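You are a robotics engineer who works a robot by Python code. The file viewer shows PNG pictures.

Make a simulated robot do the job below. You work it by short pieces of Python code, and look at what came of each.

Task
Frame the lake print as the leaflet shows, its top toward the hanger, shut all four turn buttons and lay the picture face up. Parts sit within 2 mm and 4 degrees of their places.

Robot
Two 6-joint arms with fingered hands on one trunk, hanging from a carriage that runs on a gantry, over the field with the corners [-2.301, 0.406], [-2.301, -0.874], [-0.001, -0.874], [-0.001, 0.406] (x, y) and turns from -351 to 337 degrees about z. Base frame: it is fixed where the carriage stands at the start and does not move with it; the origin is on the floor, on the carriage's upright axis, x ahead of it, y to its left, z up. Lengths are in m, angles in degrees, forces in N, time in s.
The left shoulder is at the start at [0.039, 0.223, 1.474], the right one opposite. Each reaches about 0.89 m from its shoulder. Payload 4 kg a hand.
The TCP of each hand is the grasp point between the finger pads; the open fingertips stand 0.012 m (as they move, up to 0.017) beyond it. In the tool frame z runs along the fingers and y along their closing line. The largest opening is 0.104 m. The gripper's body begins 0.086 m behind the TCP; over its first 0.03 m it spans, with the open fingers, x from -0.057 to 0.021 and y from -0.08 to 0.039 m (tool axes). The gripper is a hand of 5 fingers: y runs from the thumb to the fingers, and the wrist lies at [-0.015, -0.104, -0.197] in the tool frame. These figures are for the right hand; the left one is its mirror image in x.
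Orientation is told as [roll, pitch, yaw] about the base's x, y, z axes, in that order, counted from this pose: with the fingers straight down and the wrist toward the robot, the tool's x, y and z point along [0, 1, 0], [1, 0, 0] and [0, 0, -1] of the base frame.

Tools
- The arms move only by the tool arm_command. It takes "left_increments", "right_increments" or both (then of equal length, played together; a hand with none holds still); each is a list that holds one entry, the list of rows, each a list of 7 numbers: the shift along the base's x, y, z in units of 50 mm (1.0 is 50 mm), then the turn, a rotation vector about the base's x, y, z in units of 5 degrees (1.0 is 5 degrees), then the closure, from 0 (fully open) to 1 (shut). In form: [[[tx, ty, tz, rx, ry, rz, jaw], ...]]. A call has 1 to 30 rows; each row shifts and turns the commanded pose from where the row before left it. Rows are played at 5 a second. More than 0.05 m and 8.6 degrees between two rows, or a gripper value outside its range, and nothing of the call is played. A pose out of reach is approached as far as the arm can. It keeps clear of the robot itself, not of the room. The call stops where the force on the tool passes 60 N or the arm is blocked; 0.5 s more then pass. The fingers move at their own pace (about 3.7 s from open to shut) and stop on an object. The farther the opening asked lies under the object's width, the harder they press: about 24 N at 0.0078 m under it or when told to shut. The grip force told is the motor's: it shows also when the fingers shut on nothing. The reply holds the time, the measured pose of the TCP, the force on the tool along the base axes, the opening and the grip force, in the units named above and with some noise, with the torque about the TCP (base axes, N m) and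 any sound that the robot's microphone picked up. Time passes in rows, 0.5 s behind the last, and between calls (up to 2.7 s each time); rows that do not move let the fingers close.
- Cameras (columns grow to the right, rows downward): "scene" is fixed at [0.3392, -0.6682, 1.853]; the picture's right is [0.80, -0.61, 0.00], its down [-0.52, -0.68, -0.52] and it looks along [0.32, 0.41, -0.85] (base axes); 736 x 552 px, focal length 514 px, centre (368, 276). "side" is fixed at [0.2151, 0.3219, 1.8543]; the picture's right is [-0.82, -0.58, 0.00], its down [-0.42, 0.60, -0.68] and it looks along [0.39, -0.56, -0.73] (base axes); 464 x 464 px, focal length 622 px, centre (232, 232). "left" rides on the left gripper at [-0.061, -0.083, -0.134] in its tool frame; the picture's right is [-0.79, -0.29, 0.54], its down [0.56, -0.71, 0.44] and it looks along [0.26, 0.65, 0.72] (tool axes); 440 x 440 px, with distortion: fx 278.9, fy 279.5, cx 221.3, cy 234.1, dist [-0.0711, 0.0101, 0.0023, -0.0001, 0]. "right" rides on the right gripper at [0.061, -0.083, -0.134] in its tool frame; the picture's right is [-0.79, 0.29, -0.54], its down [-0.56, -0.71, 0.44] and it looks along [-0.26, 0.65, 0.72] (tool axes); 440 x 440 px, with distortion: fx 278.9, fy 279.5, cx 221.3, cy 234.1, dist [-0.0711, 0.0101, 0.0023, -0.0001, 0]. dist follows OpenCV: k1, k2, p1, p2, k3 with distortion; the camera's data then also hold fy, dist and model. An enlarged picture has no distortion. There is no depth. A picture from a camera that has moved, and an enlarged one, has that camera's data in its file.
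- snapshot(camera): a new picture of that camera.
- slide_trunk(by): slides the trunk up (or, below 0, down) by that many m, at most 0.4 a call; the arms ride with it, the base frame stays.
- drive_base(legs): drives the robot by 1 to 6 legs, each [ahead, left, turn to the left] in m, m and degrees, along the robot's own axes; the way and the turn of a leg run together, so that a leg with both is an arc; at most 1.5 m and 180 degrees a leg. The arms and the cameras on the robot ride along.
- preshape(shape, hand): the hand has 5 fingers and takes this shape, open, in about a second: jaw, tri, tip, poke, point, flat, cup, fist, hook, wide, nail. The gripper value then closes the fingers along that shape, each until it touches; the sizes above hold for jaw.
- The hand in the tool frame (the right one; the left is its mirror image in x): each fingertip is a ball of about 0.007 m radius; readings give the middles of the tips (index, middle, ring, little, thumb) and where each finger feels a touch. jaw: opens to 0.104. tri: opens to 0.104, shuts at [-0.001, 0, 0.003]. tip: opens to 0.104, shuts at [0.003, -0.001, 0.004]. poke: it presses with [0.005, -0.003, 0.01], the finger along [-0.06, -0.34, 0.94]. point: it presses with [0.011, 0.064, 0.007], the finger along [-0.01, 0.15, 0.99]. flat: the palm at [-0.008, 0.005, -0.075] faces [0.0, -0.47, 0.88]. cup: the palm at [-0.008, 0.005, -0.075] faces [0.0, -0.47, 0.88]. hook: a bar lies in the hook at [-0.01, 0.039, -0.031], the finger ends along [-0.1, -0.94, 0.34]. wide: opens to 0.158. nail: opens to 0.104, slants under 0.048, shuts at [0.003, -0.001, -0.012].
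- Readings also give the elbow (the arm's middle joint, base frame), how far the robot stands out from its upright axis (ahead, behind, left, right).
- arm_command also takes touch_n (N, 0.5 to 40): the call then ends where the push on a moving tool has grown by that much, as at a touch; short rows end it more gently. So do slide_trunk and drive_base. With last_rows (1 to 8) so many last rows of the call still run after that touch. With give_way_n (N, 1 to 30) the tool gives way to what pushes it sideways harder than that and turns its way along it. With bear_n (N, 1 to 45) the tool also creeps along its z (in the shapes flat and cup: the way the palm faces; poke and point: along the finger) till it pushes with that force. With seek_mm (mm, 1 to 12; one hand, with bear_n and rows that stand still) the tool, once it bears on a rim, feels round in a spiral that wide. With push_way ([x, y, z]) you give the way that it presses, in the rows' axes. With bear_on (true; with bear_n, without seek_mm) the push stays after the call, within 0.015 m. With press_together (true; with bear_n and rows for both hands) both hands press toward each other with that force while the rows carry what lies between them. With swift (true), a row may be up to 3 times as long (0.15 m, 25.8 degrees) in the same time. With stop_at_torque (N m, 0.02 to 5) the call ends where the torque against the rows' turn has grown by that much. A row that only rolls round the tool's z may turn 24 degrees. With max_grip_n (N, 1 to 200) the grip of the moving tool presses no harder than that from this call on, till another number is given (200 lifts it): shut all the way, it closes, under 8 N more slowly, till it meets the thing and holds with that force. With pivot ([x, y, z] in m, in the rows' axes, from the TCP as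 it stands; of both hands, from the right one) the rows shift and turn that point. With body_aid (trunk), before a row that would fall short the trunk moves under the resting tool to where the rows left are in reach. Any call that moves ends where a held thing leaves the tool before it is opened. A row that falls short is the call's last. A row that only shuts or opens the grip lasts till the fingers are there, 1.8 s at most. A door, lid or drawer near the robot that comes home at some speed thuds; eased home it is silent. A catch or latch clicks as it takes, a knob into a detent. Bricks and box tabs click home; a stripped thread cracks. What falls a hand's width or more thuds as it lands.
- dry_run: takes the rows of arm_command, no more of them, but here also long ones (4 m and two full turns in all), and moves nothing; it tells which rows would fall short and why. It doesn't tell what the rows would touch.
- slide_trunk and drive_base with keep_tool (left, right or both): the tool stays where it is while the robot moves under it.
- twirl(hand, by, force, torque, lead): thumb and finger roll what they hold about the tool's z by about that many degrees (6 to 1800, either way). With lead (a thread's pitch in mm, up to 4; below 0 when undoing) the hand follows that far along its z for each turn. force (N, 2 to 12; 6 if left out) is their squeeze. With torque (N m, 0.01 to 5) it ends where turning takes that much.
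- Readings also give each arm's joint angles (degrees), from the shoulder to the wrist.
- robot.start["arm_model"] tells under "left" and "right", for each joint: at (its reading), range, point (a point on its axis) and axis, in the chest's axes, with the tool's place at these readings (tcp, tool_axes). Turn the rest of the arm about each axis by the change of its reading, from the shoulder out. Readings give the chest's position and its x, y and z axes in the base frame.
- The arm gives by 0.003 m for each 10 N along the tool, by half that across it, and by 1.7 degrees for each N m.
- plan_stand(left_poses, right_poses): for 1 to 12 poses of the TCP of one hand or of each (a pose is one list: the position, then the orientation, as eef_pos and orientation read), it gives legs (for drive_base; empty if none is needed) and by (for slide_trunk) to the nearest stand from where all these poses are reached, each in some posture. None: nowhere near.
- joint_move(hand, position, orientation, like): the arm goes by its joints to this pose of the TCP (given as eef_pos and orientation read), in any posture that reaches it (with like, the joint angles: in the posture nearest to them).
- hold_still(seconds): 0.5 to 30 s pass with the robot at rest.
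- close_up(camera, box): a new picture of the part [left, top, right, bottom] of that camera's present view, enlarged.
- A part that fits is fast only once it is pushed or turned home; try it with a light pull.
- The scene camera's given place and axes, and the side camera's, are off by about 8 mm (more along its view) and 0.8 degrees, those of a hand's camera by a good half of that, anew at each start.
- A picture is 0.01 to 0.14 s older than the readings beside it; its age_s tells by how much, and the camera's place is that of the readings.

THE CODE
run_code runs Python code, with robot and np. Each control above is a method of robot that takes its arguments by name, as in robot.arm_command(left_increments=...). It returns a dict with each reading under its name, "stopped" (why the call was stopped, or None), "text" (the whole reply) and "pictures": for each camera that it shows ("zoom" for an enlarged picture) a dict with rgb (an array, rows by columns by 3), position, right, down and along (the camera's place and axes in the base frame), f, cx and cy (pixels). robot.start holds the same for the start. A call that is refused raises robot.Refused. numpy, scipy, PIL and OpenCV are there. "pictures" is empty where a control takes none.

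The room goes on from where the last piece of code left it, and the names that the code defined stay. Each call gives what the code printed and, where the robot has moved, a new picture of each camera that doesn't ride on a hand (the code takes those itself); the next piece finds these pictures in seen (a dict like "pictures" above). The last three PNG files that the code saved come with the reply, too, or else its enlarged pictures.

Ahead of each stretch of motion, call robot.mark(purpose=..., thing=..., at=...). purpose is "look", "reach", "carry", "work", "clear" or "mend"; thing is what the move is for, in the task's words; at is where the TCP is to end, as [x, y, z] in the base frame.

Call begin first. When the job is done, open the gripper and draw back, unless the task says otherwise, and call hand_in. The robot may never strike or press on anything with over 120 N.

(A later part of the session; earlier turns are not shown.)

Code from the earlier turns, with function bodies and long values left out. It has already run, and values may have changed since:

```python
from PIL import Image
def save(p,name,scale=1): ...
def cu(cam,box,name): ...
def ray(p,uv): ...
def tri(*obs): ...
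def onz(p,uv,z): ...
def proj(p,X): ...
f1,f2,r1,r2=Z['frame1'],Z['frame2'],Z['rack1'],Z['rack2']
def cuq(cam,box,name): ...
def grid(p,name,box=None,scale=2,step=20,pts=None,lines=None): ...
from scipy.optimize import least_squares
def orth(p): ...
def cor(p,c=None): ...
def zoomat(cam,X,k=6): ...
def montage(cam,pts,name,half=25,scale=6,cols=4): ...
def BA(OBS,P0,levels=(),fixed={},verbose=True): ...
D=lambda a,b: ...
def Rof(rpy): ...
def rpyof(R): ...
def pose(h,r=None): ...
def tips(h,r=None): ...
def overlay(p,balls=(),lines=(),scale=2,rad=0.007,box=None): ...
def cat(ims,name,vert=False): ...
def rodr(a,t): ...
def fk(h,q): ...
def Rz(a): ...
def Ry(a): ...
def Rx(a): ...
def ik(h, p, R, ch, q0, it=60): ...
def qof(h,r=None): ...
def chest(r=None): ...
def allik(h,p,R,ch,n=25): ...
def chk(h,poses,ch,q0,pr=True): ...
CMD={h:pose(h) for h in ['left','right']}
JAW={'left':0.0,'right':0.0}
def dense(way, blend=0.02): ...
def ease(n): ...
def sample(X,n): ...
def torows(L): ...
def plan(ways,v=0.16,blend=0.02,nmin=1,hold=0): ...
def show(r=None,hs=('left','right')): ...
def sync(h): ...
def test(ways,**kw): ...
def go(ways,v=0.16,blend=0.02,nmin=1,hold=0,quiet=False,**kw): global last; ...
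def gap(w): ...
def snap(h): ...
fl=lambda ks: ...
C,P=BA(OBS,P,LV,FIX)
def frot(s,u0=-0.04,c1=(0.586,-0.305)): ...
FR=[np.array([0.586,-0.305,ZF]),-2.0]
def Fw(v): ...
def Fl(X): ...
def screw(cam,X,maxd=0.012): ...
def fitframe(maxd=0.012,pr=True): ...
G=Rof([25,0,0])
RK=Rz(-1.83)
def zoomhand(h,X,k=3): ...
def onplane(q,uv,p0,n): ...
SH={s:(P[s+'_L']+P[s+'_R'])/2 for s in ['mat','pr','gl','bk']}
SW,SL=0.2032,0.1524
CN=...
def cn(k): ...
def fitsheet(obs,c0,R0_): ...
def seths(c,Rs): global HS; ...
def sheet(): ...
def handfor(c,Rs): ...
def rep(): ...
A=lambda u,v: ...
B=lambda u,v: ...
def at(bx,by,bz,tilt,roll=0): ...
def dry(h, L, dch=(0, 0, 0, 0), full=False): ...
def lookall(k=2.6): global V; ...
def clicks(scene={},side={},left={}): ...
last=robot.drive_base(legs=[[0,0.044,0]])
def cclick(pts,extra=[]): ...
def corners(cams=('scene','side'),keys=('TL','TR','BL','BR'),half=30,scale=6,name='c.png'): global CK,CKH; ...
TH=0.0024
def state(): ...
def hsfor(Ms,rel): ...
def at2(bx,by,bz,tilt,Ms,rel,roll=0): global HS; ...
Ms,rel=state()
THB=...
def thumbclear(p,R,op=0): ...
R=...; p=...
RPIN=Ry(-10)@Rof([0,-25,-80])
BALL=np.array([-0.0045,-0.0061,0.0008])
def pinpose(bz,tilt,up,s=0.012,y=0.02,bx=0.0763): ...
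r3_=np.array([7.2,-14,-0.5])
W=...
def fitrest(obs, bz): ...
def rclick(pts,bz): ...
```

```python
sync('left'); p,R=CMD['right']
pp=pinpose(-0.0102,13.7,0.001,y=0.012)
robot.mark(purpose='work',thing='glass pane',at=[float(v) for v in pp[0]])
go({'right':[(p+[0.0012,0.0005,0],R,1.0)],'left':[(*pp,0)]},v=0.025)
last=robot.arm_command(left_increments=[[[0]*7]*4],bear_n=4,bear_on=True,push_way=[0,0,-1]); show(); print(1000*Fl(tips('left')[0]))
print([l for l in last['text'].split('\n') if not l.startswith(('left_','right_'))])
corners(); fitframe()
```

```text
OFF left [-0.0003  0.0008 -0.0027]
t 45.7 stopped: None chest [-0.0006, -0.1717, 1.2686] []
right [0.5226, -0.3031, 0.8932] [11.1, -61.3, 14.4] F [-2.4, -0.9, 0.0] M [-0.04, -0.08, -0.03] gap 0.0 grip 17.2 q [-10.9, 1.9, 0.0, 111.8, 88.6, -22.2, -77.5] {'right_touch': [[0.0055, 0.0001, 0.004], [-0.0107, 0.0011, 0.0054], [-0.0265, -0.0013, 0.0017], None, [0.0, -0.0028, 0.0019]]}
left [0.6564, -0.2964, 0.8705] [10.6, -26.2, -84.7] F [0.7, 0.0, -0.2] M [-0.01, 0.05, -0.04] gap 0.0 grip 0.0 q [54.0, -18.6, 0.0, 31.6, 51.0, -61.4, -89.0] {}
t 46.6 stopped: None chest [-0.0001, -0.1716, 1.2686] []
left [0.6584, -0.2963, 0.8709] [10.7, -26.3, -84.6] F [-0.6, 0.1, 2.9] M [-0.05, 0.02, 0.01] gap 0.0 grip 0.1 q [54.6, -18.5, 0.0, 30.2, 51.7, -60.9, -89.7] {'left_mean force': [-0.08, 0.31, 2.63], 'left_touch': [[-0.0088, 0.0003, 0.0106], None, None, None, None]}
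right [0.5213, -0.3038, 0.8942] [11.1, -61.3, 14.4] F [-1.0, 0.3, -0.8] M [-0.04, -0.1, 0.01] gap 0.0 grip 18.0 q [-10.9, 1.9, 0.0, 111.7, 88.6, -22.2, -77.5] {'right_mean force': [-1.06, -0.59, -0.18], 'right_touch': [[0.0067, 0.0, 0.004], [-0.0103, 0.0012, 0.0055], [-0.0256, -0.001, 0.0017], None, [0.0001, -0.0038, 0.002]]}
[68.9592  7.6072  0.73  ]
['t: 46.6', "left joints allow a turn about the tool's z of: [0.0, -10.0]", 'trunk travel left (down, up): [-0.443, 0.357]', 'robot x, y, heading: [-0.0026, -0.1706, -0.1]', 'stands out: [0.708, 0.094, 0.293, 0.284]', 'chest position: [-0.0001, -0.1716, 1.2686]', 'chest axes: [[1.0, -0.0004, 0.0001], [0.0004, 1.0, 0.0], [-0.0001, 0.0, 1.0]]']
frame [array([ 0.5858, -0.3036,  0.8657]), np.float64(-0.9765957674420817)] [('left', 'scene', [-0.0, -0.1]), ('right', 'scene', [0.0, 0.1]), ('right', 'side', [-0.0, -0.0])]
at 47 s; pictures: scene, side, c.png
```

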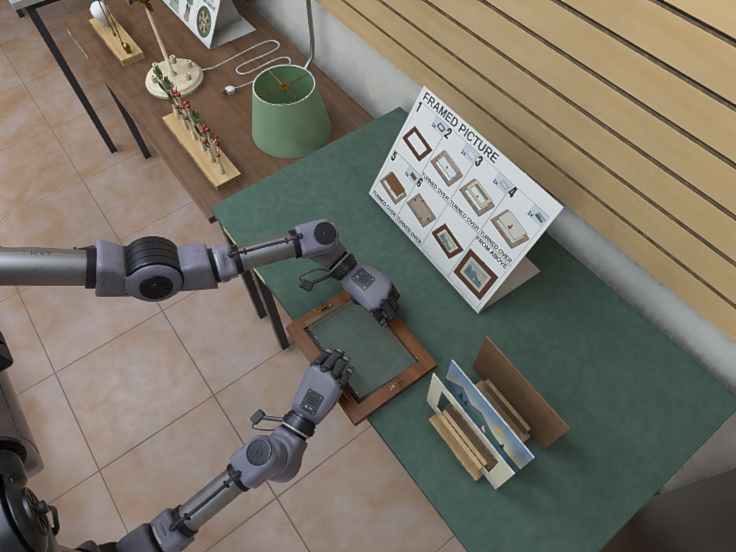

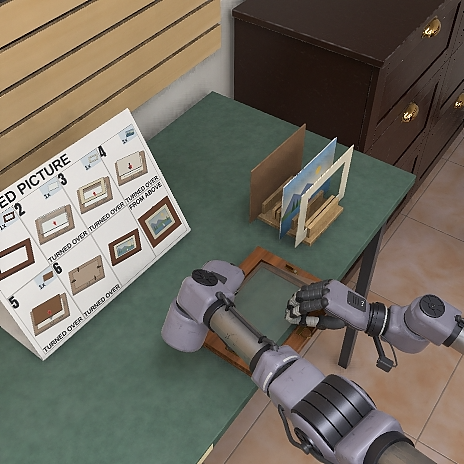

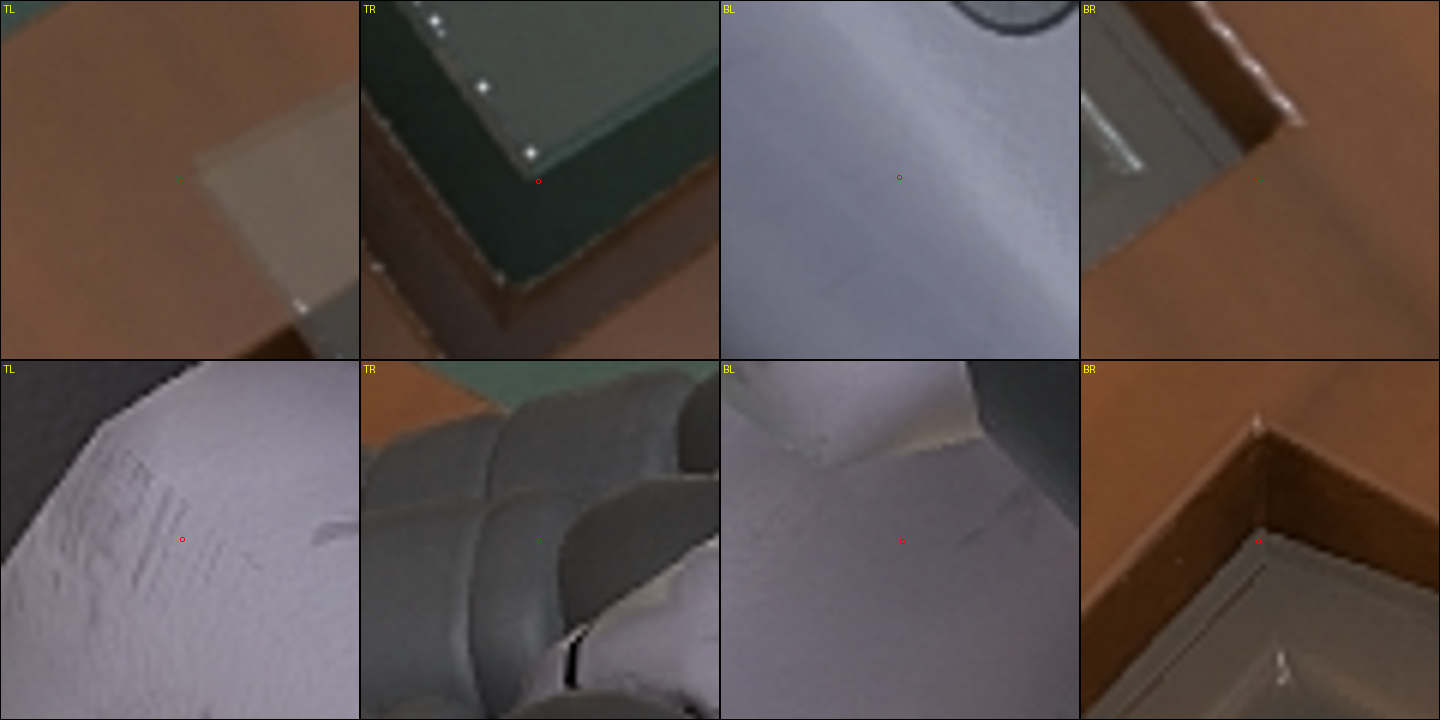

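```python
x=rclick([(193,156,'+'),(538,161,'+'),(530,181,'-'),(1261,527,'+')],-0.0102)
pl,Rl=pose('left'); print(1000*Fl(pl+Rl@np.array(last['left_touch'][0])),last['left_fingertips'][0])
if x[0]>75.8 and abs(x[1])<1:
    p,R=CMD['right']
    robot.mark(purpose='clear',thing='glass pane',at=[float(v) for v in p+[-0.03,0,0]])
    p1=p+R[:,1]*0.0045
    go({'right':[(p1,R,gap(0.013))]},v=0.02,nmin=2,hold=1)
    print(thumbclear(*pose('right'),0.0075))
    a=zoomat('side',p1,6); b=snap('right'); cat([overlay(a),overlay(b)],'a.png'); corners()
```

```text
res [-0.1 -0.2  0.   0.1  0.   0.1 -0.1 -0.1] x [75.99 -0.41 13.97 -0.19]
TL [ 0.5162 -0.2007  0.8935] in frame (underside) mm [-71.6 101.7  26.6]
TR [ 0.5121 -0.4039  0.8935] in frame (underside) mm [ -72.2 -101.5   26.6]
BL [ 0.6641 -0.2037  0.8567] in frame (underside) mm [ 76.3 101.2 -10.2]
BR [ 0.66   -0.4069  0.8567] in frame (underside) mm [  75.7 -102.   -10.2]
roll,tilt,yaw [ 0.   13.97 -0.19] TCP in sheet [-0.0696 -0.0007  0.0015]
rel to nominal [  7.3 -14.   -0.8]
[66.4788  2.2143 -5.5022] [-0.0052, -0.0015, 0.0033]
t 47.7 stopped: None chest [-0.0, -0.1715, 1.2686] []
right [0.5235, -0.3022, 0.8957] [11.3, -61.3, 13.9] F [0.4, 0.0, -2.4] M [0.04, -0.02, -0.01] gap 0.0126 grip 0.1 q [-10.6, 1.4, 0.0, 112.1, 86.4, -22.4, -75.5] {'right_touch': [None, None, None, None, [-0.0002, -0.0098, 0.0018]]}
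[[-67.2, -0.6, 8.7], [-87.6, -7.6, 5.3], [-117.8, -21.3, 11.1], [-139.9, -32.4, 16.0]]
at 48 s; pictures: scene, side, a.png, c.png
```

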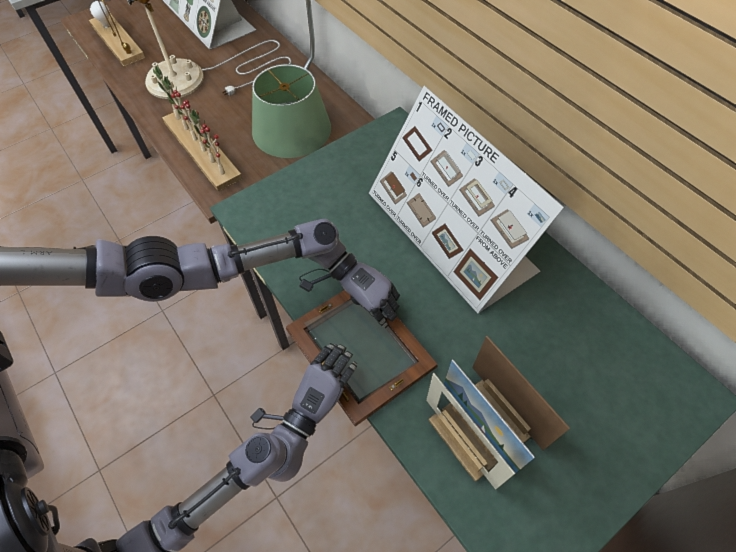

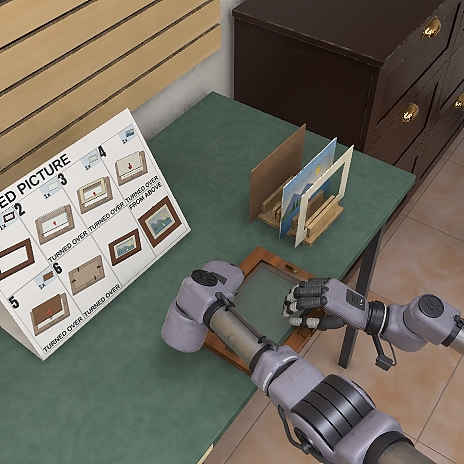

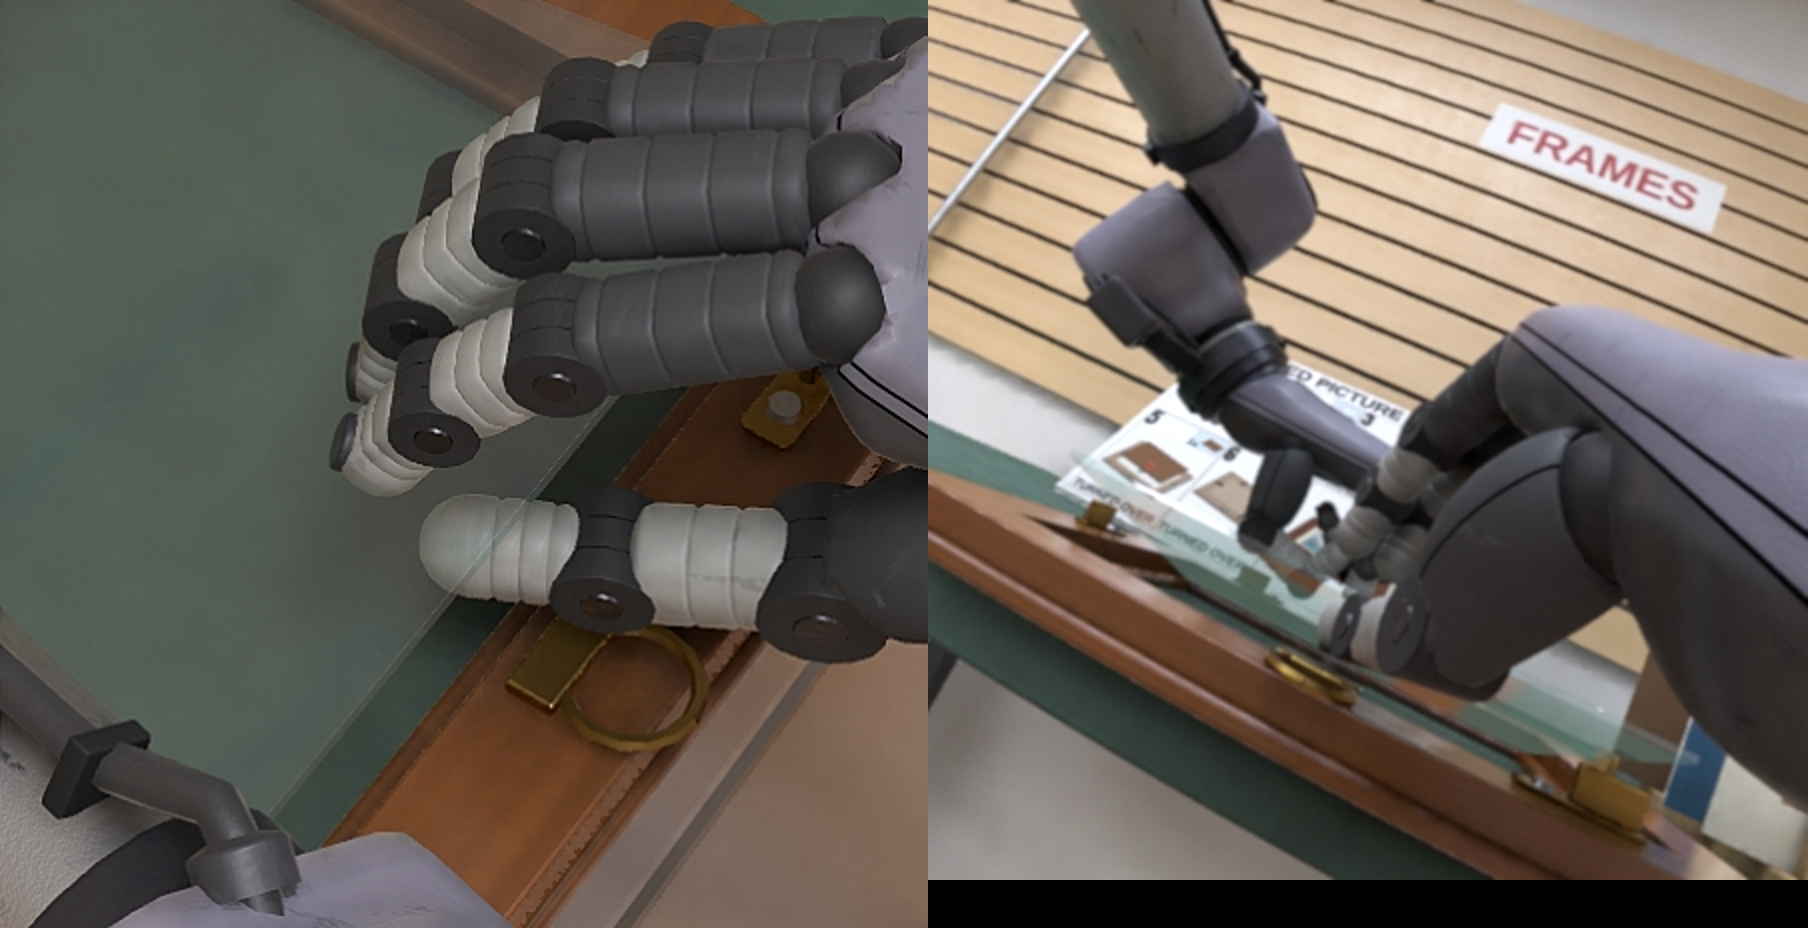

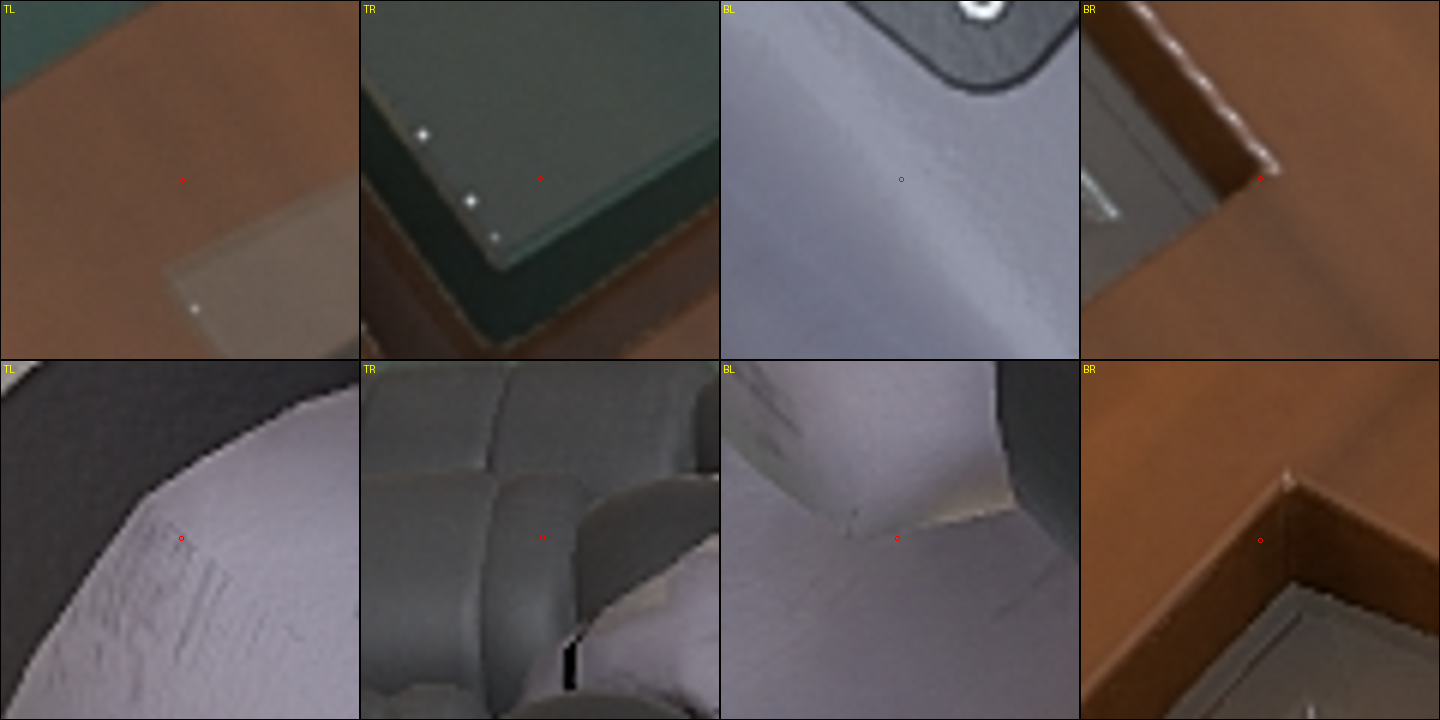

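```python
TB=np.array([0,-0.0144,0.003])
def withdraw(dz=-0.0025):
    p,R=CMD['right']; b0=p+R@TB; L=[]
    for dx,z,a_ in [(0.008,dz*0.5,4),(0.016,dz,8),(0.024,dz,8)]:
        R2=Ry(a_)@R; L.append((b0+Rz(FR[1])@[-dx,0,z]-R2@TB,R2,JAW['right']))
    return {'right':L}
W=withdraw(); test(W,v=0.035,blend=0.002)
go(W,v=0.035,blend=0.002); show(hs=['left'])
print([l for l in last['text'].split('\n') if not l.startswith(('left_','right_'))])
fitframe()
def seated(z,name='c.png'):
    ims=[]
    for cam in ('scene','side'):
        montage(cam,{k:Fw(CN[k]+[0,0,z]) for k in CN},'/tmp/m.bmp',30,6); ims.append(Image.open('/tmp/m.bmp').copy())
    cat(ims,name,vert=True)
overlay(zoomat('scene',FR[0],3.6)).save('a.png'); seated(-0.0078)
```

```text
right 10 rows; err 0.0001 qmin [-14.  -4. 113.  60. -28. -74.] qmax [-11.   2. 119.  86. -23. -52.] step [1. 1. 1. 4. 1. 4.]
every row is in reach
right fingertips at the last pose, as now bent (base frame): [[0.51, -0.293, 0.903], [0.516, -0.308, 0.901], [0.52, -0.326, 0.9], [0.519, -0.348, 0.905], [0.494, -0.303, 0.879]]
t 50.3 stopped: None chest [0.0001, -0.1716, 1.2686] []
right [0.5005, -0.3036, 0.8947] [14.6, -53.5, 11.6] F [-0.2, 0.5, -0.6] M [0.02, -0.01, -0.03] gap 0.0127 grip 0.1 q [-13.8, -3.7, 0.0, 118.2, 60.6, -27.9, -52.2] {}
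t 50.3 stopped: None chest [0.0001, -0.1716, 1.2686] []
left [0.6588, -0.2968, 0.8687] [10.6, -26.2, -84.8] F [-0.2, 0.4, 4.5] M [-0.01, 0.02, -0.02] gap 0.0 grip 0.0 q [54.9, -18.3, 0.0, 29.2, 52.1, -60.5, -90.4] {'left_touch': [[-0.0087, 0.001, 0.0092], None, None, None, None]}
['t: 50.3', "right joints allow a turn about the tool's z of: [10.0, -150.0]", 'trunk travel left (down, up): [-0.443, 0.357]', 'robot x, y, heading: [-0.0026, -0.1706, -0.1]', 'stands out: [0.707, 0.094, 0.293, 0.293]', 'chest position: [0.0001, -0.1716, 1.2686]', 'chest axes: [[1.0, -0.0004, 0.0003], [0.0004, 1.0, 0.0], [-0.0003, 0.0, 1.0]]']
frame [array([ 0.5857, -0.3036,  0.8657]), np.float64(-0.9720011687731651)] [('left', 'scene', [-0.0, -0.1]), ('right', 'scene', [0.0, 0.1]), ('right', 'side', [-0.0, -0.0])]
at 50 s; pictures: scene, side, a.png, c.png
```

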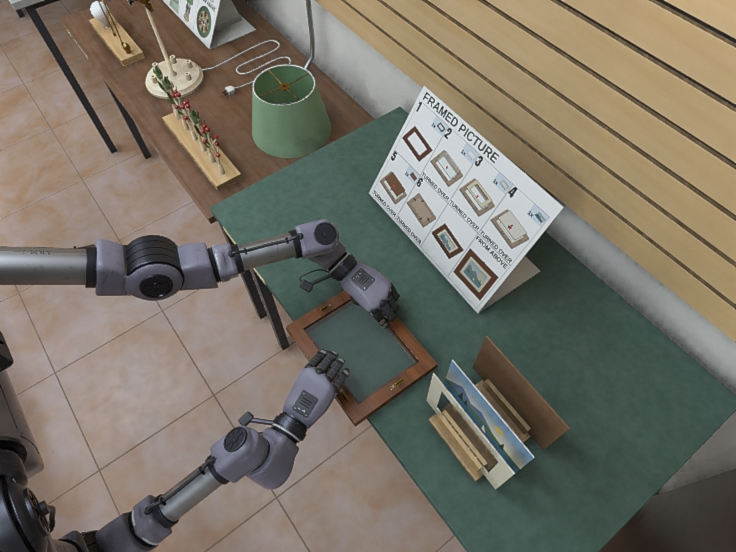

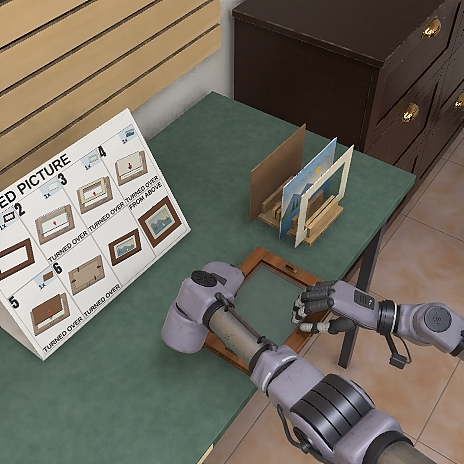

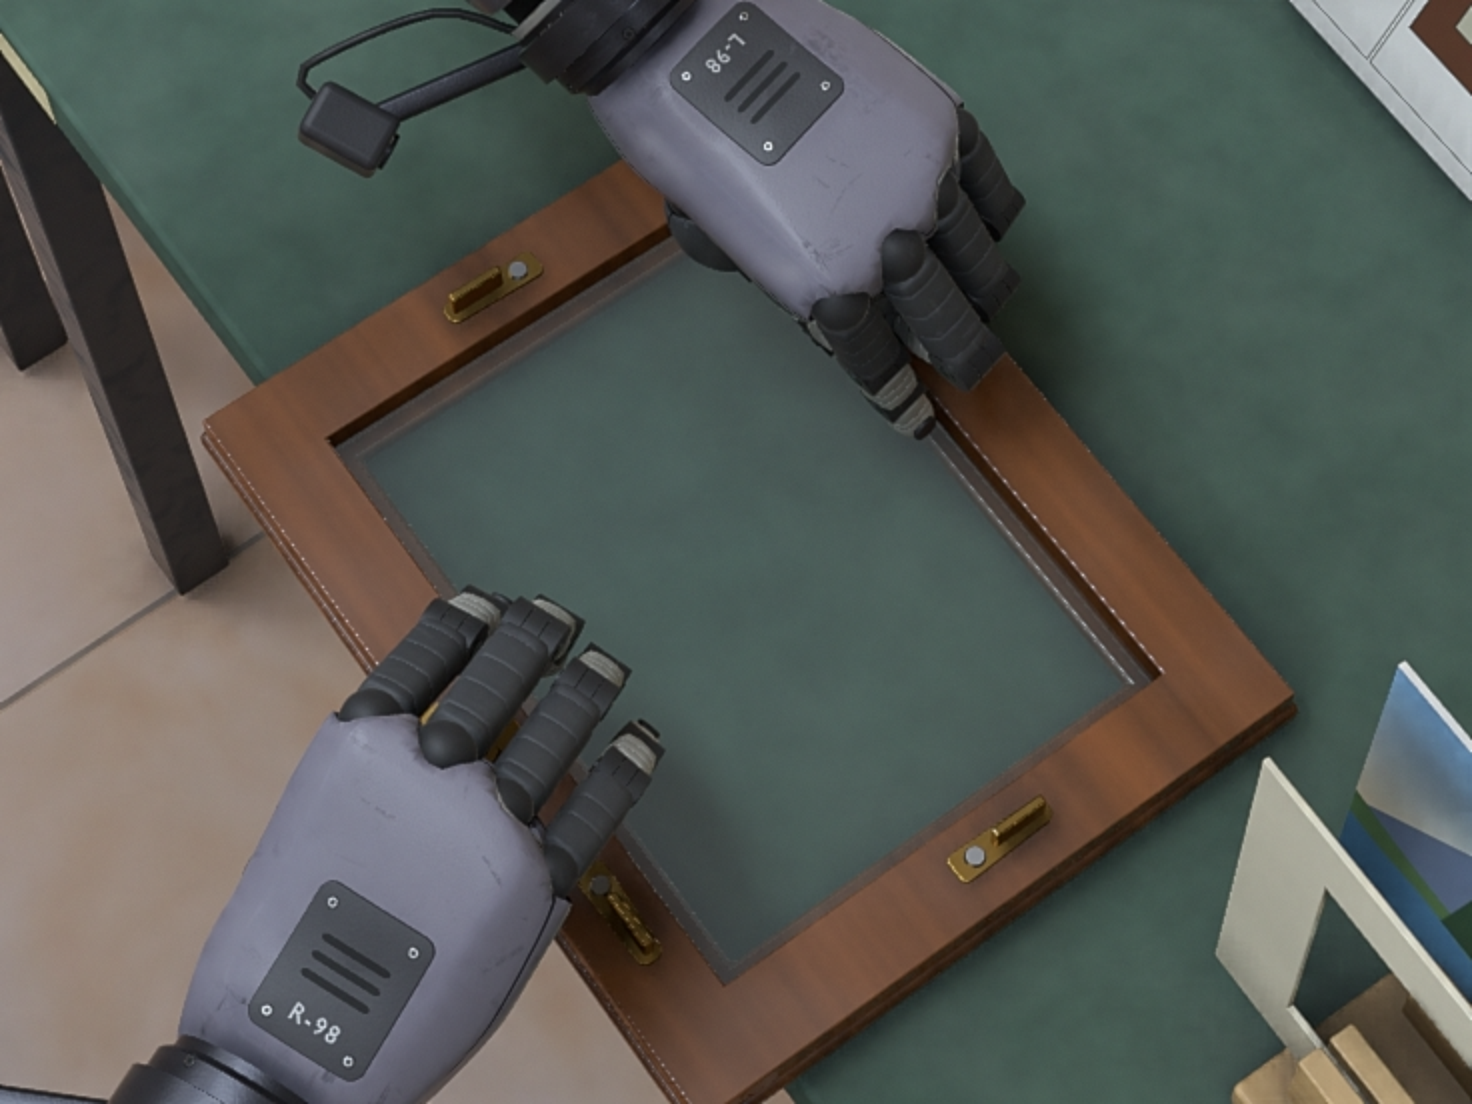

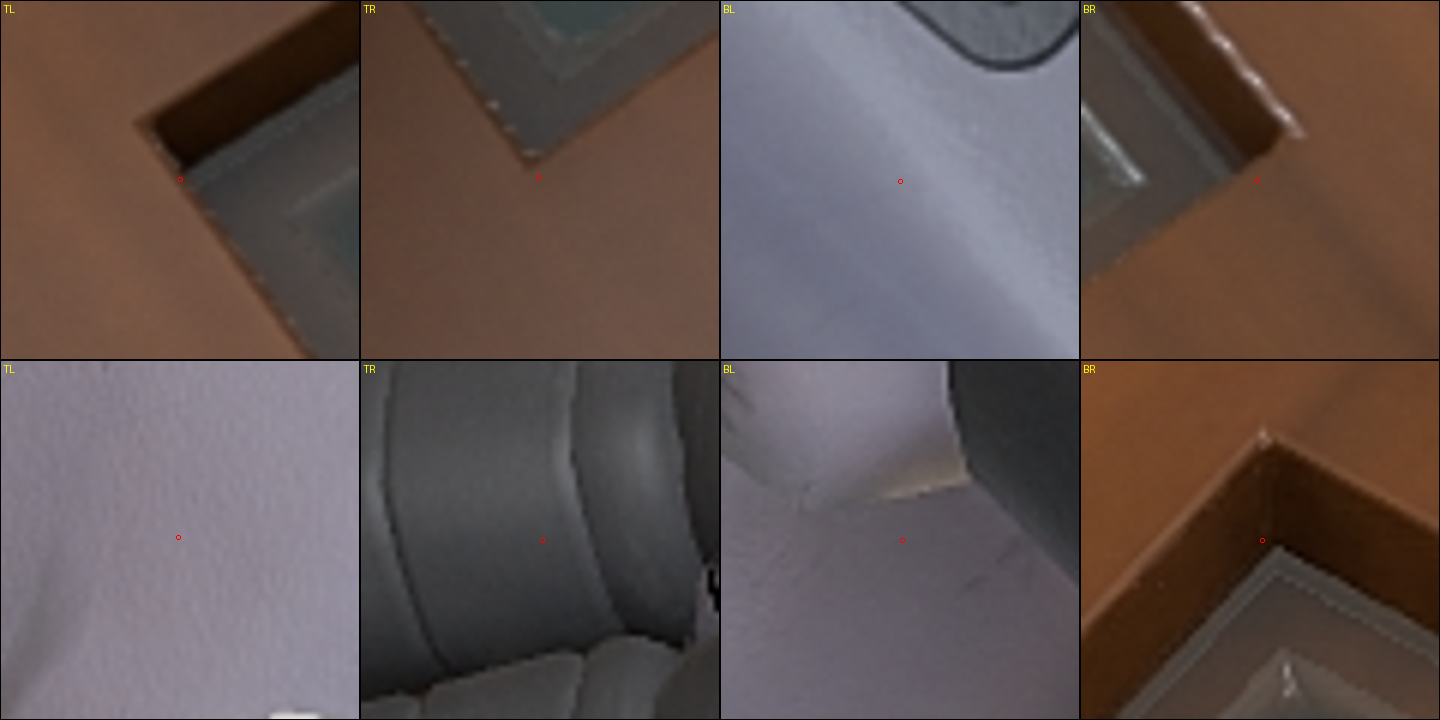

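```python
ck=montage('scene',{k:P[k] for k in ['mat_L','mat_R','pr_L','pr_R','bk_L','bk_R']},'a.png',25,5,6)
for uv in [(178,199),(364,430),(163,251),(331,464)]: print(RK.T@(onplane(cor(r1),uv,P['mat_L']-[0.001,0,0],RK[:,0])-SH['mat']))
WAIT=(np.array([0.655,-0.11,0.925]),RPIN,0)
def toRack(s,depth=0.0075,lean=-14):
    pg=SH[s]+[0,-0.001,-depth]; p,R=CMD['right']; j=gap(0.014); Ra=Rz(2)@RK@Ry(lean)@G
    return pg,[(p+[-0.002,-0.02,0.025],R,j),([0.52,-0.43,1.0],Ry(-36)@G,j),([0.565,-0.52,1.055],Ry(-22)@G,j),(pg+[-0.001,0,0.04],Ra,j),(pg+[-0.001,0,0.028],Ra,j)]
sync('left')
pg,wr=toRack('mat',0.0065)
W={'right':wr,'left':[(CMD['left'][0]+[-0.003,0.008,0.04],RPIN,0),WAIT]}
test(W,v=0.22,blend=0.012)
```

```text
[-0.0009  0.0735 -0.0256]
[-0.0009 -0.0735 -0.0249]
[-0.0009  0.0716 -0.113 ]
[-0.0009 -0.0737 -0.1118]
right 13 rows; err 0.0001 qmin [-14.  -4.  97.  33. -68. -52.] qmax [ 26.  46. 128.  61. -28.  27.] step [ 7.  9.  8.  9.  6. 16.]
left 13 rows; err 0.0 qmin [ 43. -19.  31.  46. -85. -90.] qmax [ 54.  -2.  66.  59. -61. -77.] step [2. 2. 6. 2. 3. 3.]
every row is in reach
left fingertips at the last pose, as now bent (base frame): [[0.65, -0.111, 0.919], [0.652, -0.084, 0.964], [0.666, -0.075, 0.972], [0.679, -0.067, 0.98], [0.638, -0.091, 0.956]]
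right fingertips at the last pose, as now bent (base frame): [[0.628, -0.573, 1.038], [0.63, -0.588, 1.031], [0.632, -0.606, 1.028], [0.632, -0.628, 1.031], [0.601, -0.58, 1.029]]
at 50 s; pictures: scene, side, a.png
```

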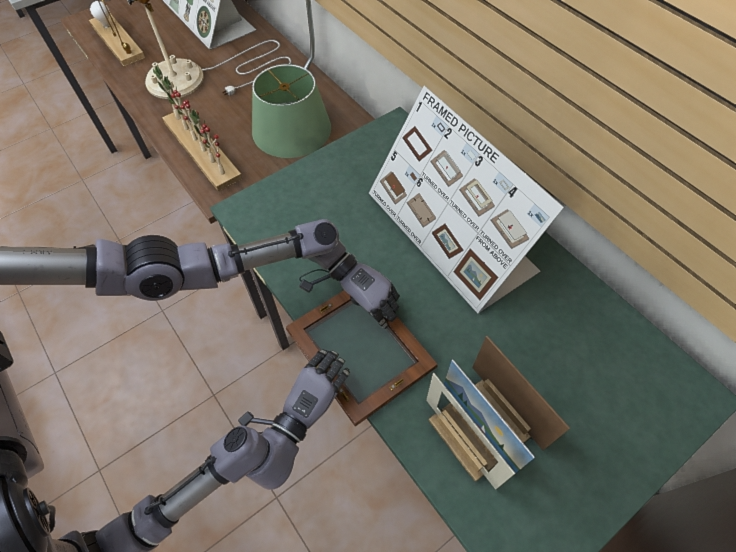

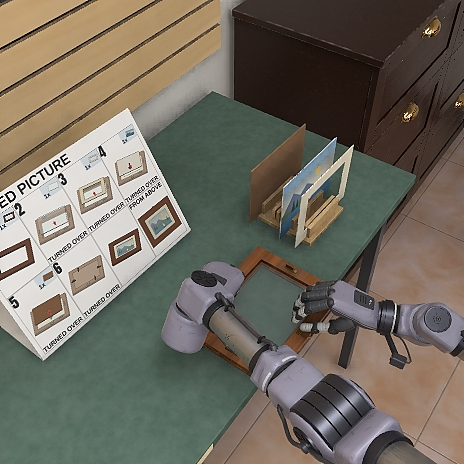

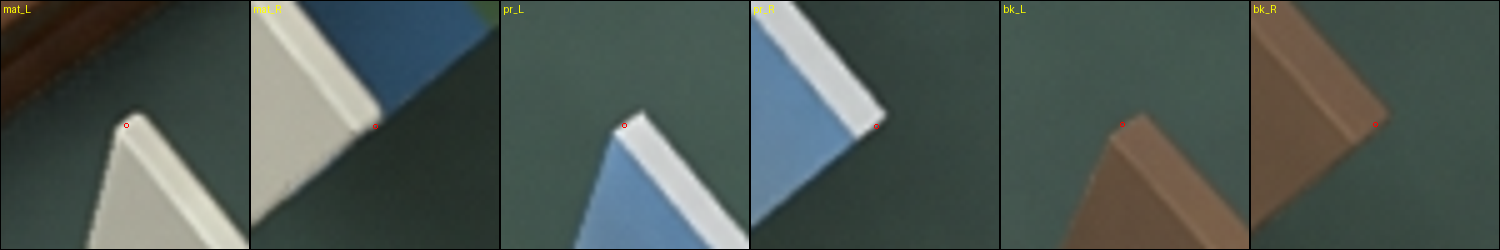

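```python
for uv in [(229,386),(243,272),(364,153),(346,262)]: print(RK.T@(onplane(cor(r2),uv,P['mat_L']-[0.001,0,0],RK[:,0])-SH['mat']))
print(RK.T@(onplane(cor(r1),(129,229),P['mat_L']-[0.001,0,0],RK[:,0])-SH['mat']))
robot.mark(purpose='reach',thing='mat',at=[float(v) for v in pg])
go(W,v=0.2,blend=0.012)
tR=tips('right'); X=pose('right')[0]
a=zoomat('side',X-[0,0,0.07],3); c=snap('right')
cat([overlay(a,tR,scale=1.9),overlay(c,tR,lines=[[P[s+'_L']+(P[s+'_R']-P[s+'_L'])*t for t in np.linspace(0,1,9)] for s in ['mat','pr','bk']])],'b.png')
fitframe(); seated(-0.0078)
```

```text
[-0.0009  0.0765 -0.1197]
[-0.0009  0.0764 -0.0193]
[-0.0009 -0.0688 -0.0231]
[-0.0009 -0.0698 -0.1201]
[-0.0009  0.0993 -0.1425]
OFF left [-0.0012  0.0005 -0.0036]
t 53.6 stopped: None chest [-0.0002, -0.1716, 1.2686] []
right [0.6145, -0.5805, 1.0348] [25.0, -14.3, 0.3] F [0.6, 0.3, 1.3] M [-0.01, 0.0, 0.0] gap 0.0135 grip 0.0 q [26.2, 41.6, 0.0, 96.8, 61.1, -67.2, 11.8] {}
left [0.6538, -0.1095, 0.9214] [11.0, -26.5, -84.3] F [0.4, -0.4, 0.4] M [0.03, 0.01, 0.02] gap 0.0 grip 0.1 q [42.5, -1.4, 0.0, 65.6, 59.5, -84.2, -77.5] {}
frame [array([ 0.5856, -0.3036,  0.8657]), np.float64(-0.9504116848360038)] [('near', 'scene', [0.0, 0.1]), ('near', 'side', [0.1, -0.0]), ('left', 'scene', [-0.2, 0.0]), ('left', 'side', [-0.1, -0.0]), ('far', 'scene', [-0.1, 0.2]), ('far', 'side', [0.7, -0.6]), ('right', 'scene', [-0.1, 0.2]), ('right', 'side', [0.1, -0.2])]
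at 54 s; pictures: scene, side, b.png, c.png
```

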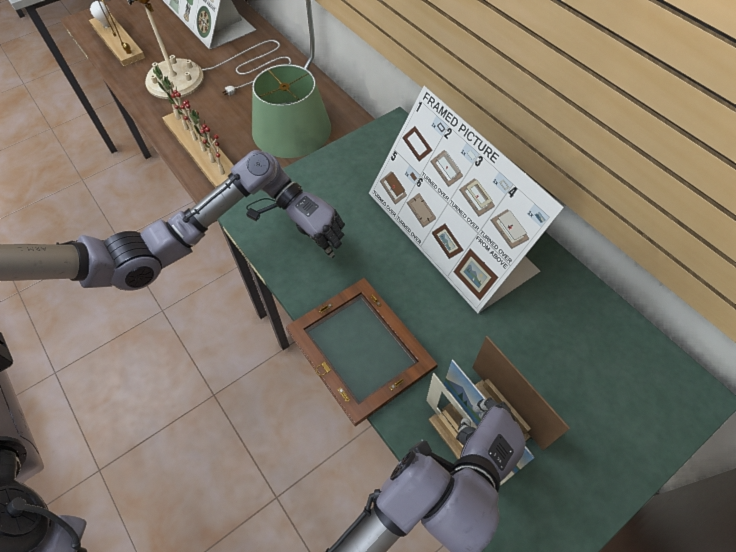

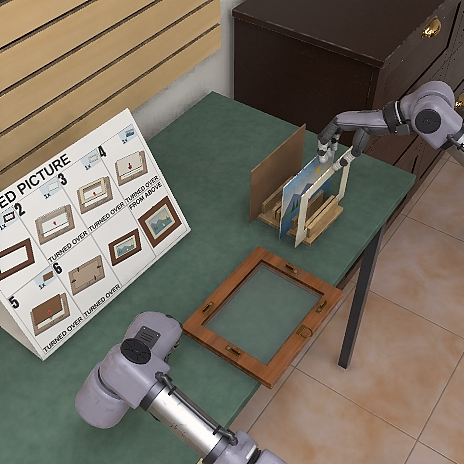

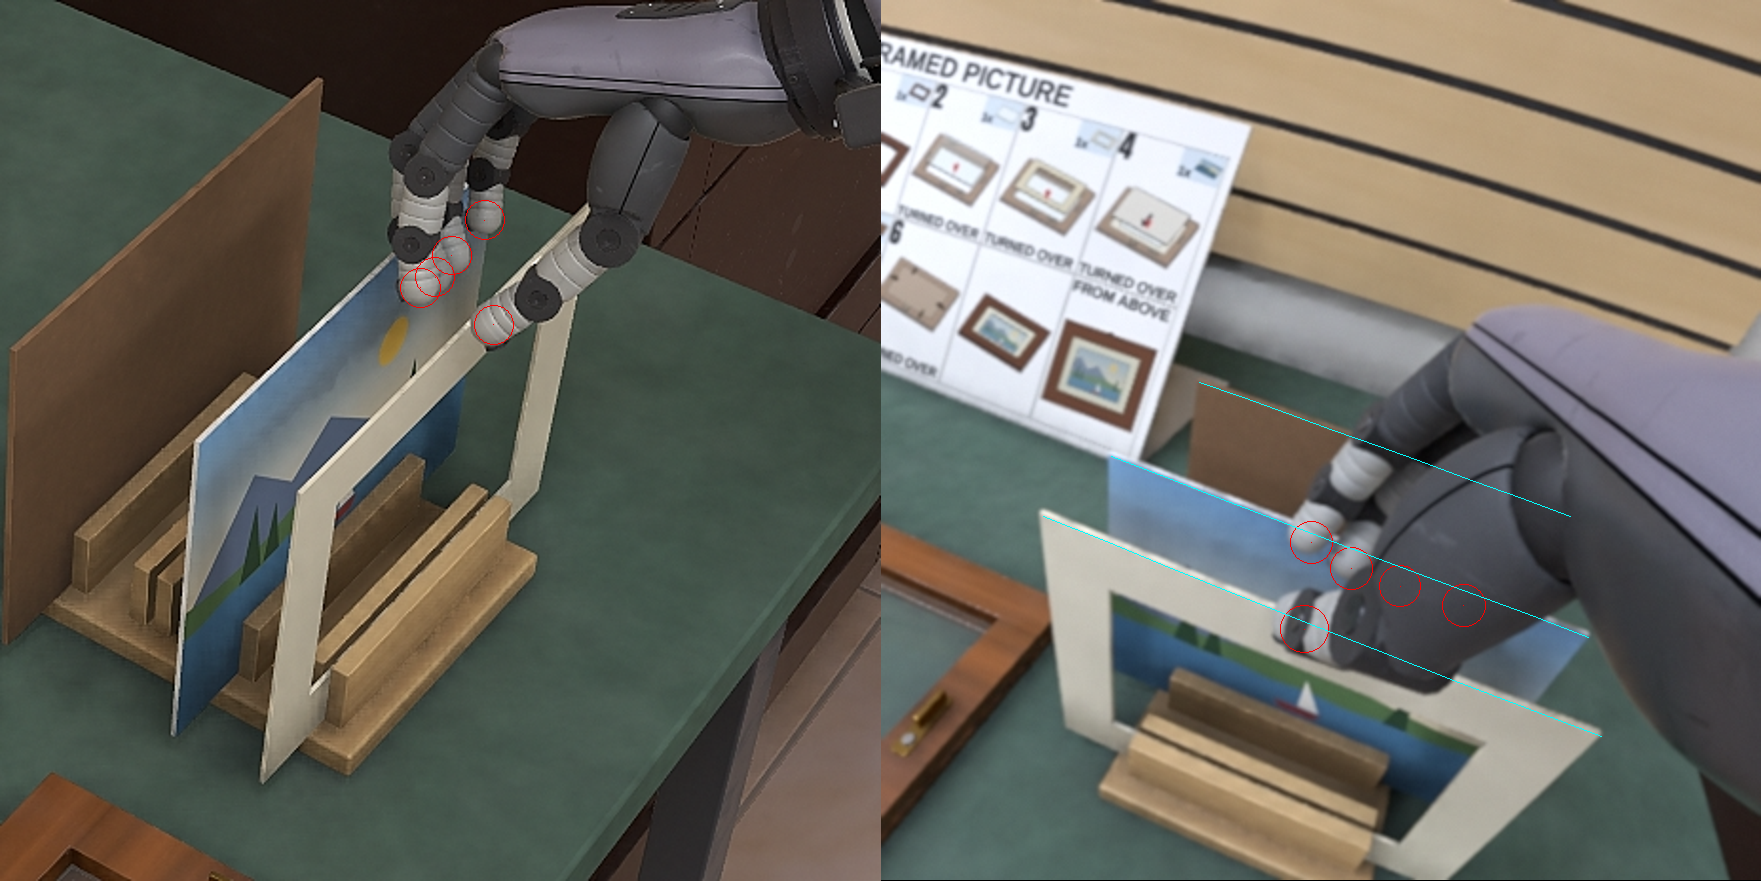

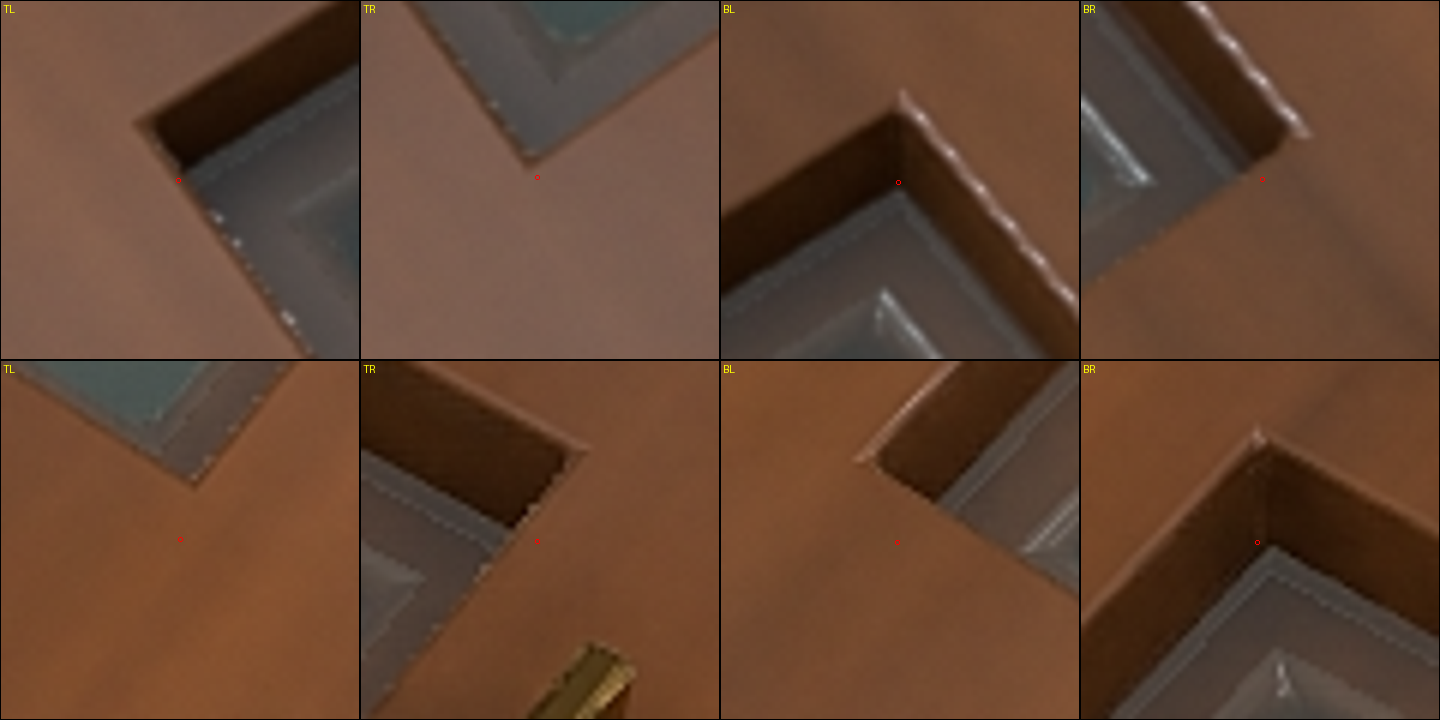

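```python
def pick(pg,lean=-14,end=-1):
    j=JAW['right']
    go({'right':[(pg+[-0.001,0,0],Rz(2)@RK@Ry(lean)@G,j)]},v=0.08,quiet=True)
    go({'right':[(pg+[-0.0005,0,0],Rz(3)@RK@Ry((2*lean+end)/3)@G,gap(0.005)),(pg,Rz(5.5)@RK@Ry(end)@G,1.0)]},v=0.09,blend=0,hold=2,max_grip_n=18)
    return last['right_grip_force']>10 and last.get('right_touch') and last['right_touch'][4] is not None
if pick(pg):
    robot.mark(purpose='carry',thing='mat',at=[0.522,-0.303,0.894])
    go({'right':[(pg+[0,0,0.042],Rz(6.5)@RK@Ry(-3)@G,1.0)]},v=0.08)
    HS=hsfor(np.array([-0.0657,-0.002,0]),[6.8,3.6,-1])
    corners(half=45,scale=4)
```

```text
t 56.2 stopped: None chest [-0.0001, -0.1715, 1.2686] []
right [0.6159, -0.5811, 1.0083] [24.9, -1.1, 3.7] F [0.6, -0.1, -0.1] M [0.03, -0.04, -0.01] gap 0.0001 grip 18.4 q [36.4, 34.9, 0.0, 84.3, 57.4, -83.9, 6.4] {'right_mean force': [-0.09, -0.05, -0.02], 'right_touch': [[0.0063, 0.0018, 0.004], [-0.0092, 0.0007, 0.0032], [-0.0259, -0.0016, 0.0005], None, [-0.0005, -0.0012, 0.002]]}
t 57.5 stopped: None chest [-0.0002, -0.1715, 1.2686] []
right [0.615, -0.5815, 1.0496] [24.9, -3.0, 4.8] F [-0.6, 0.5, -0.4] M [0.01, 0.0, -0.01] gap 0.0001 grip 18.4 q [38.8, 36.8, 0.0, 86.9, 59.8, -86.0, 8.1] {'right_touch': [[0.0063, 0.0019, 0.0027], [-0.0093, -0.0004, 0.0023], [-0.0252, -0.0017, -0.0004], None, [-0.0007, -0.001, 0.0015]]}
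at 57 s; pictures: scene, side, c.png
```

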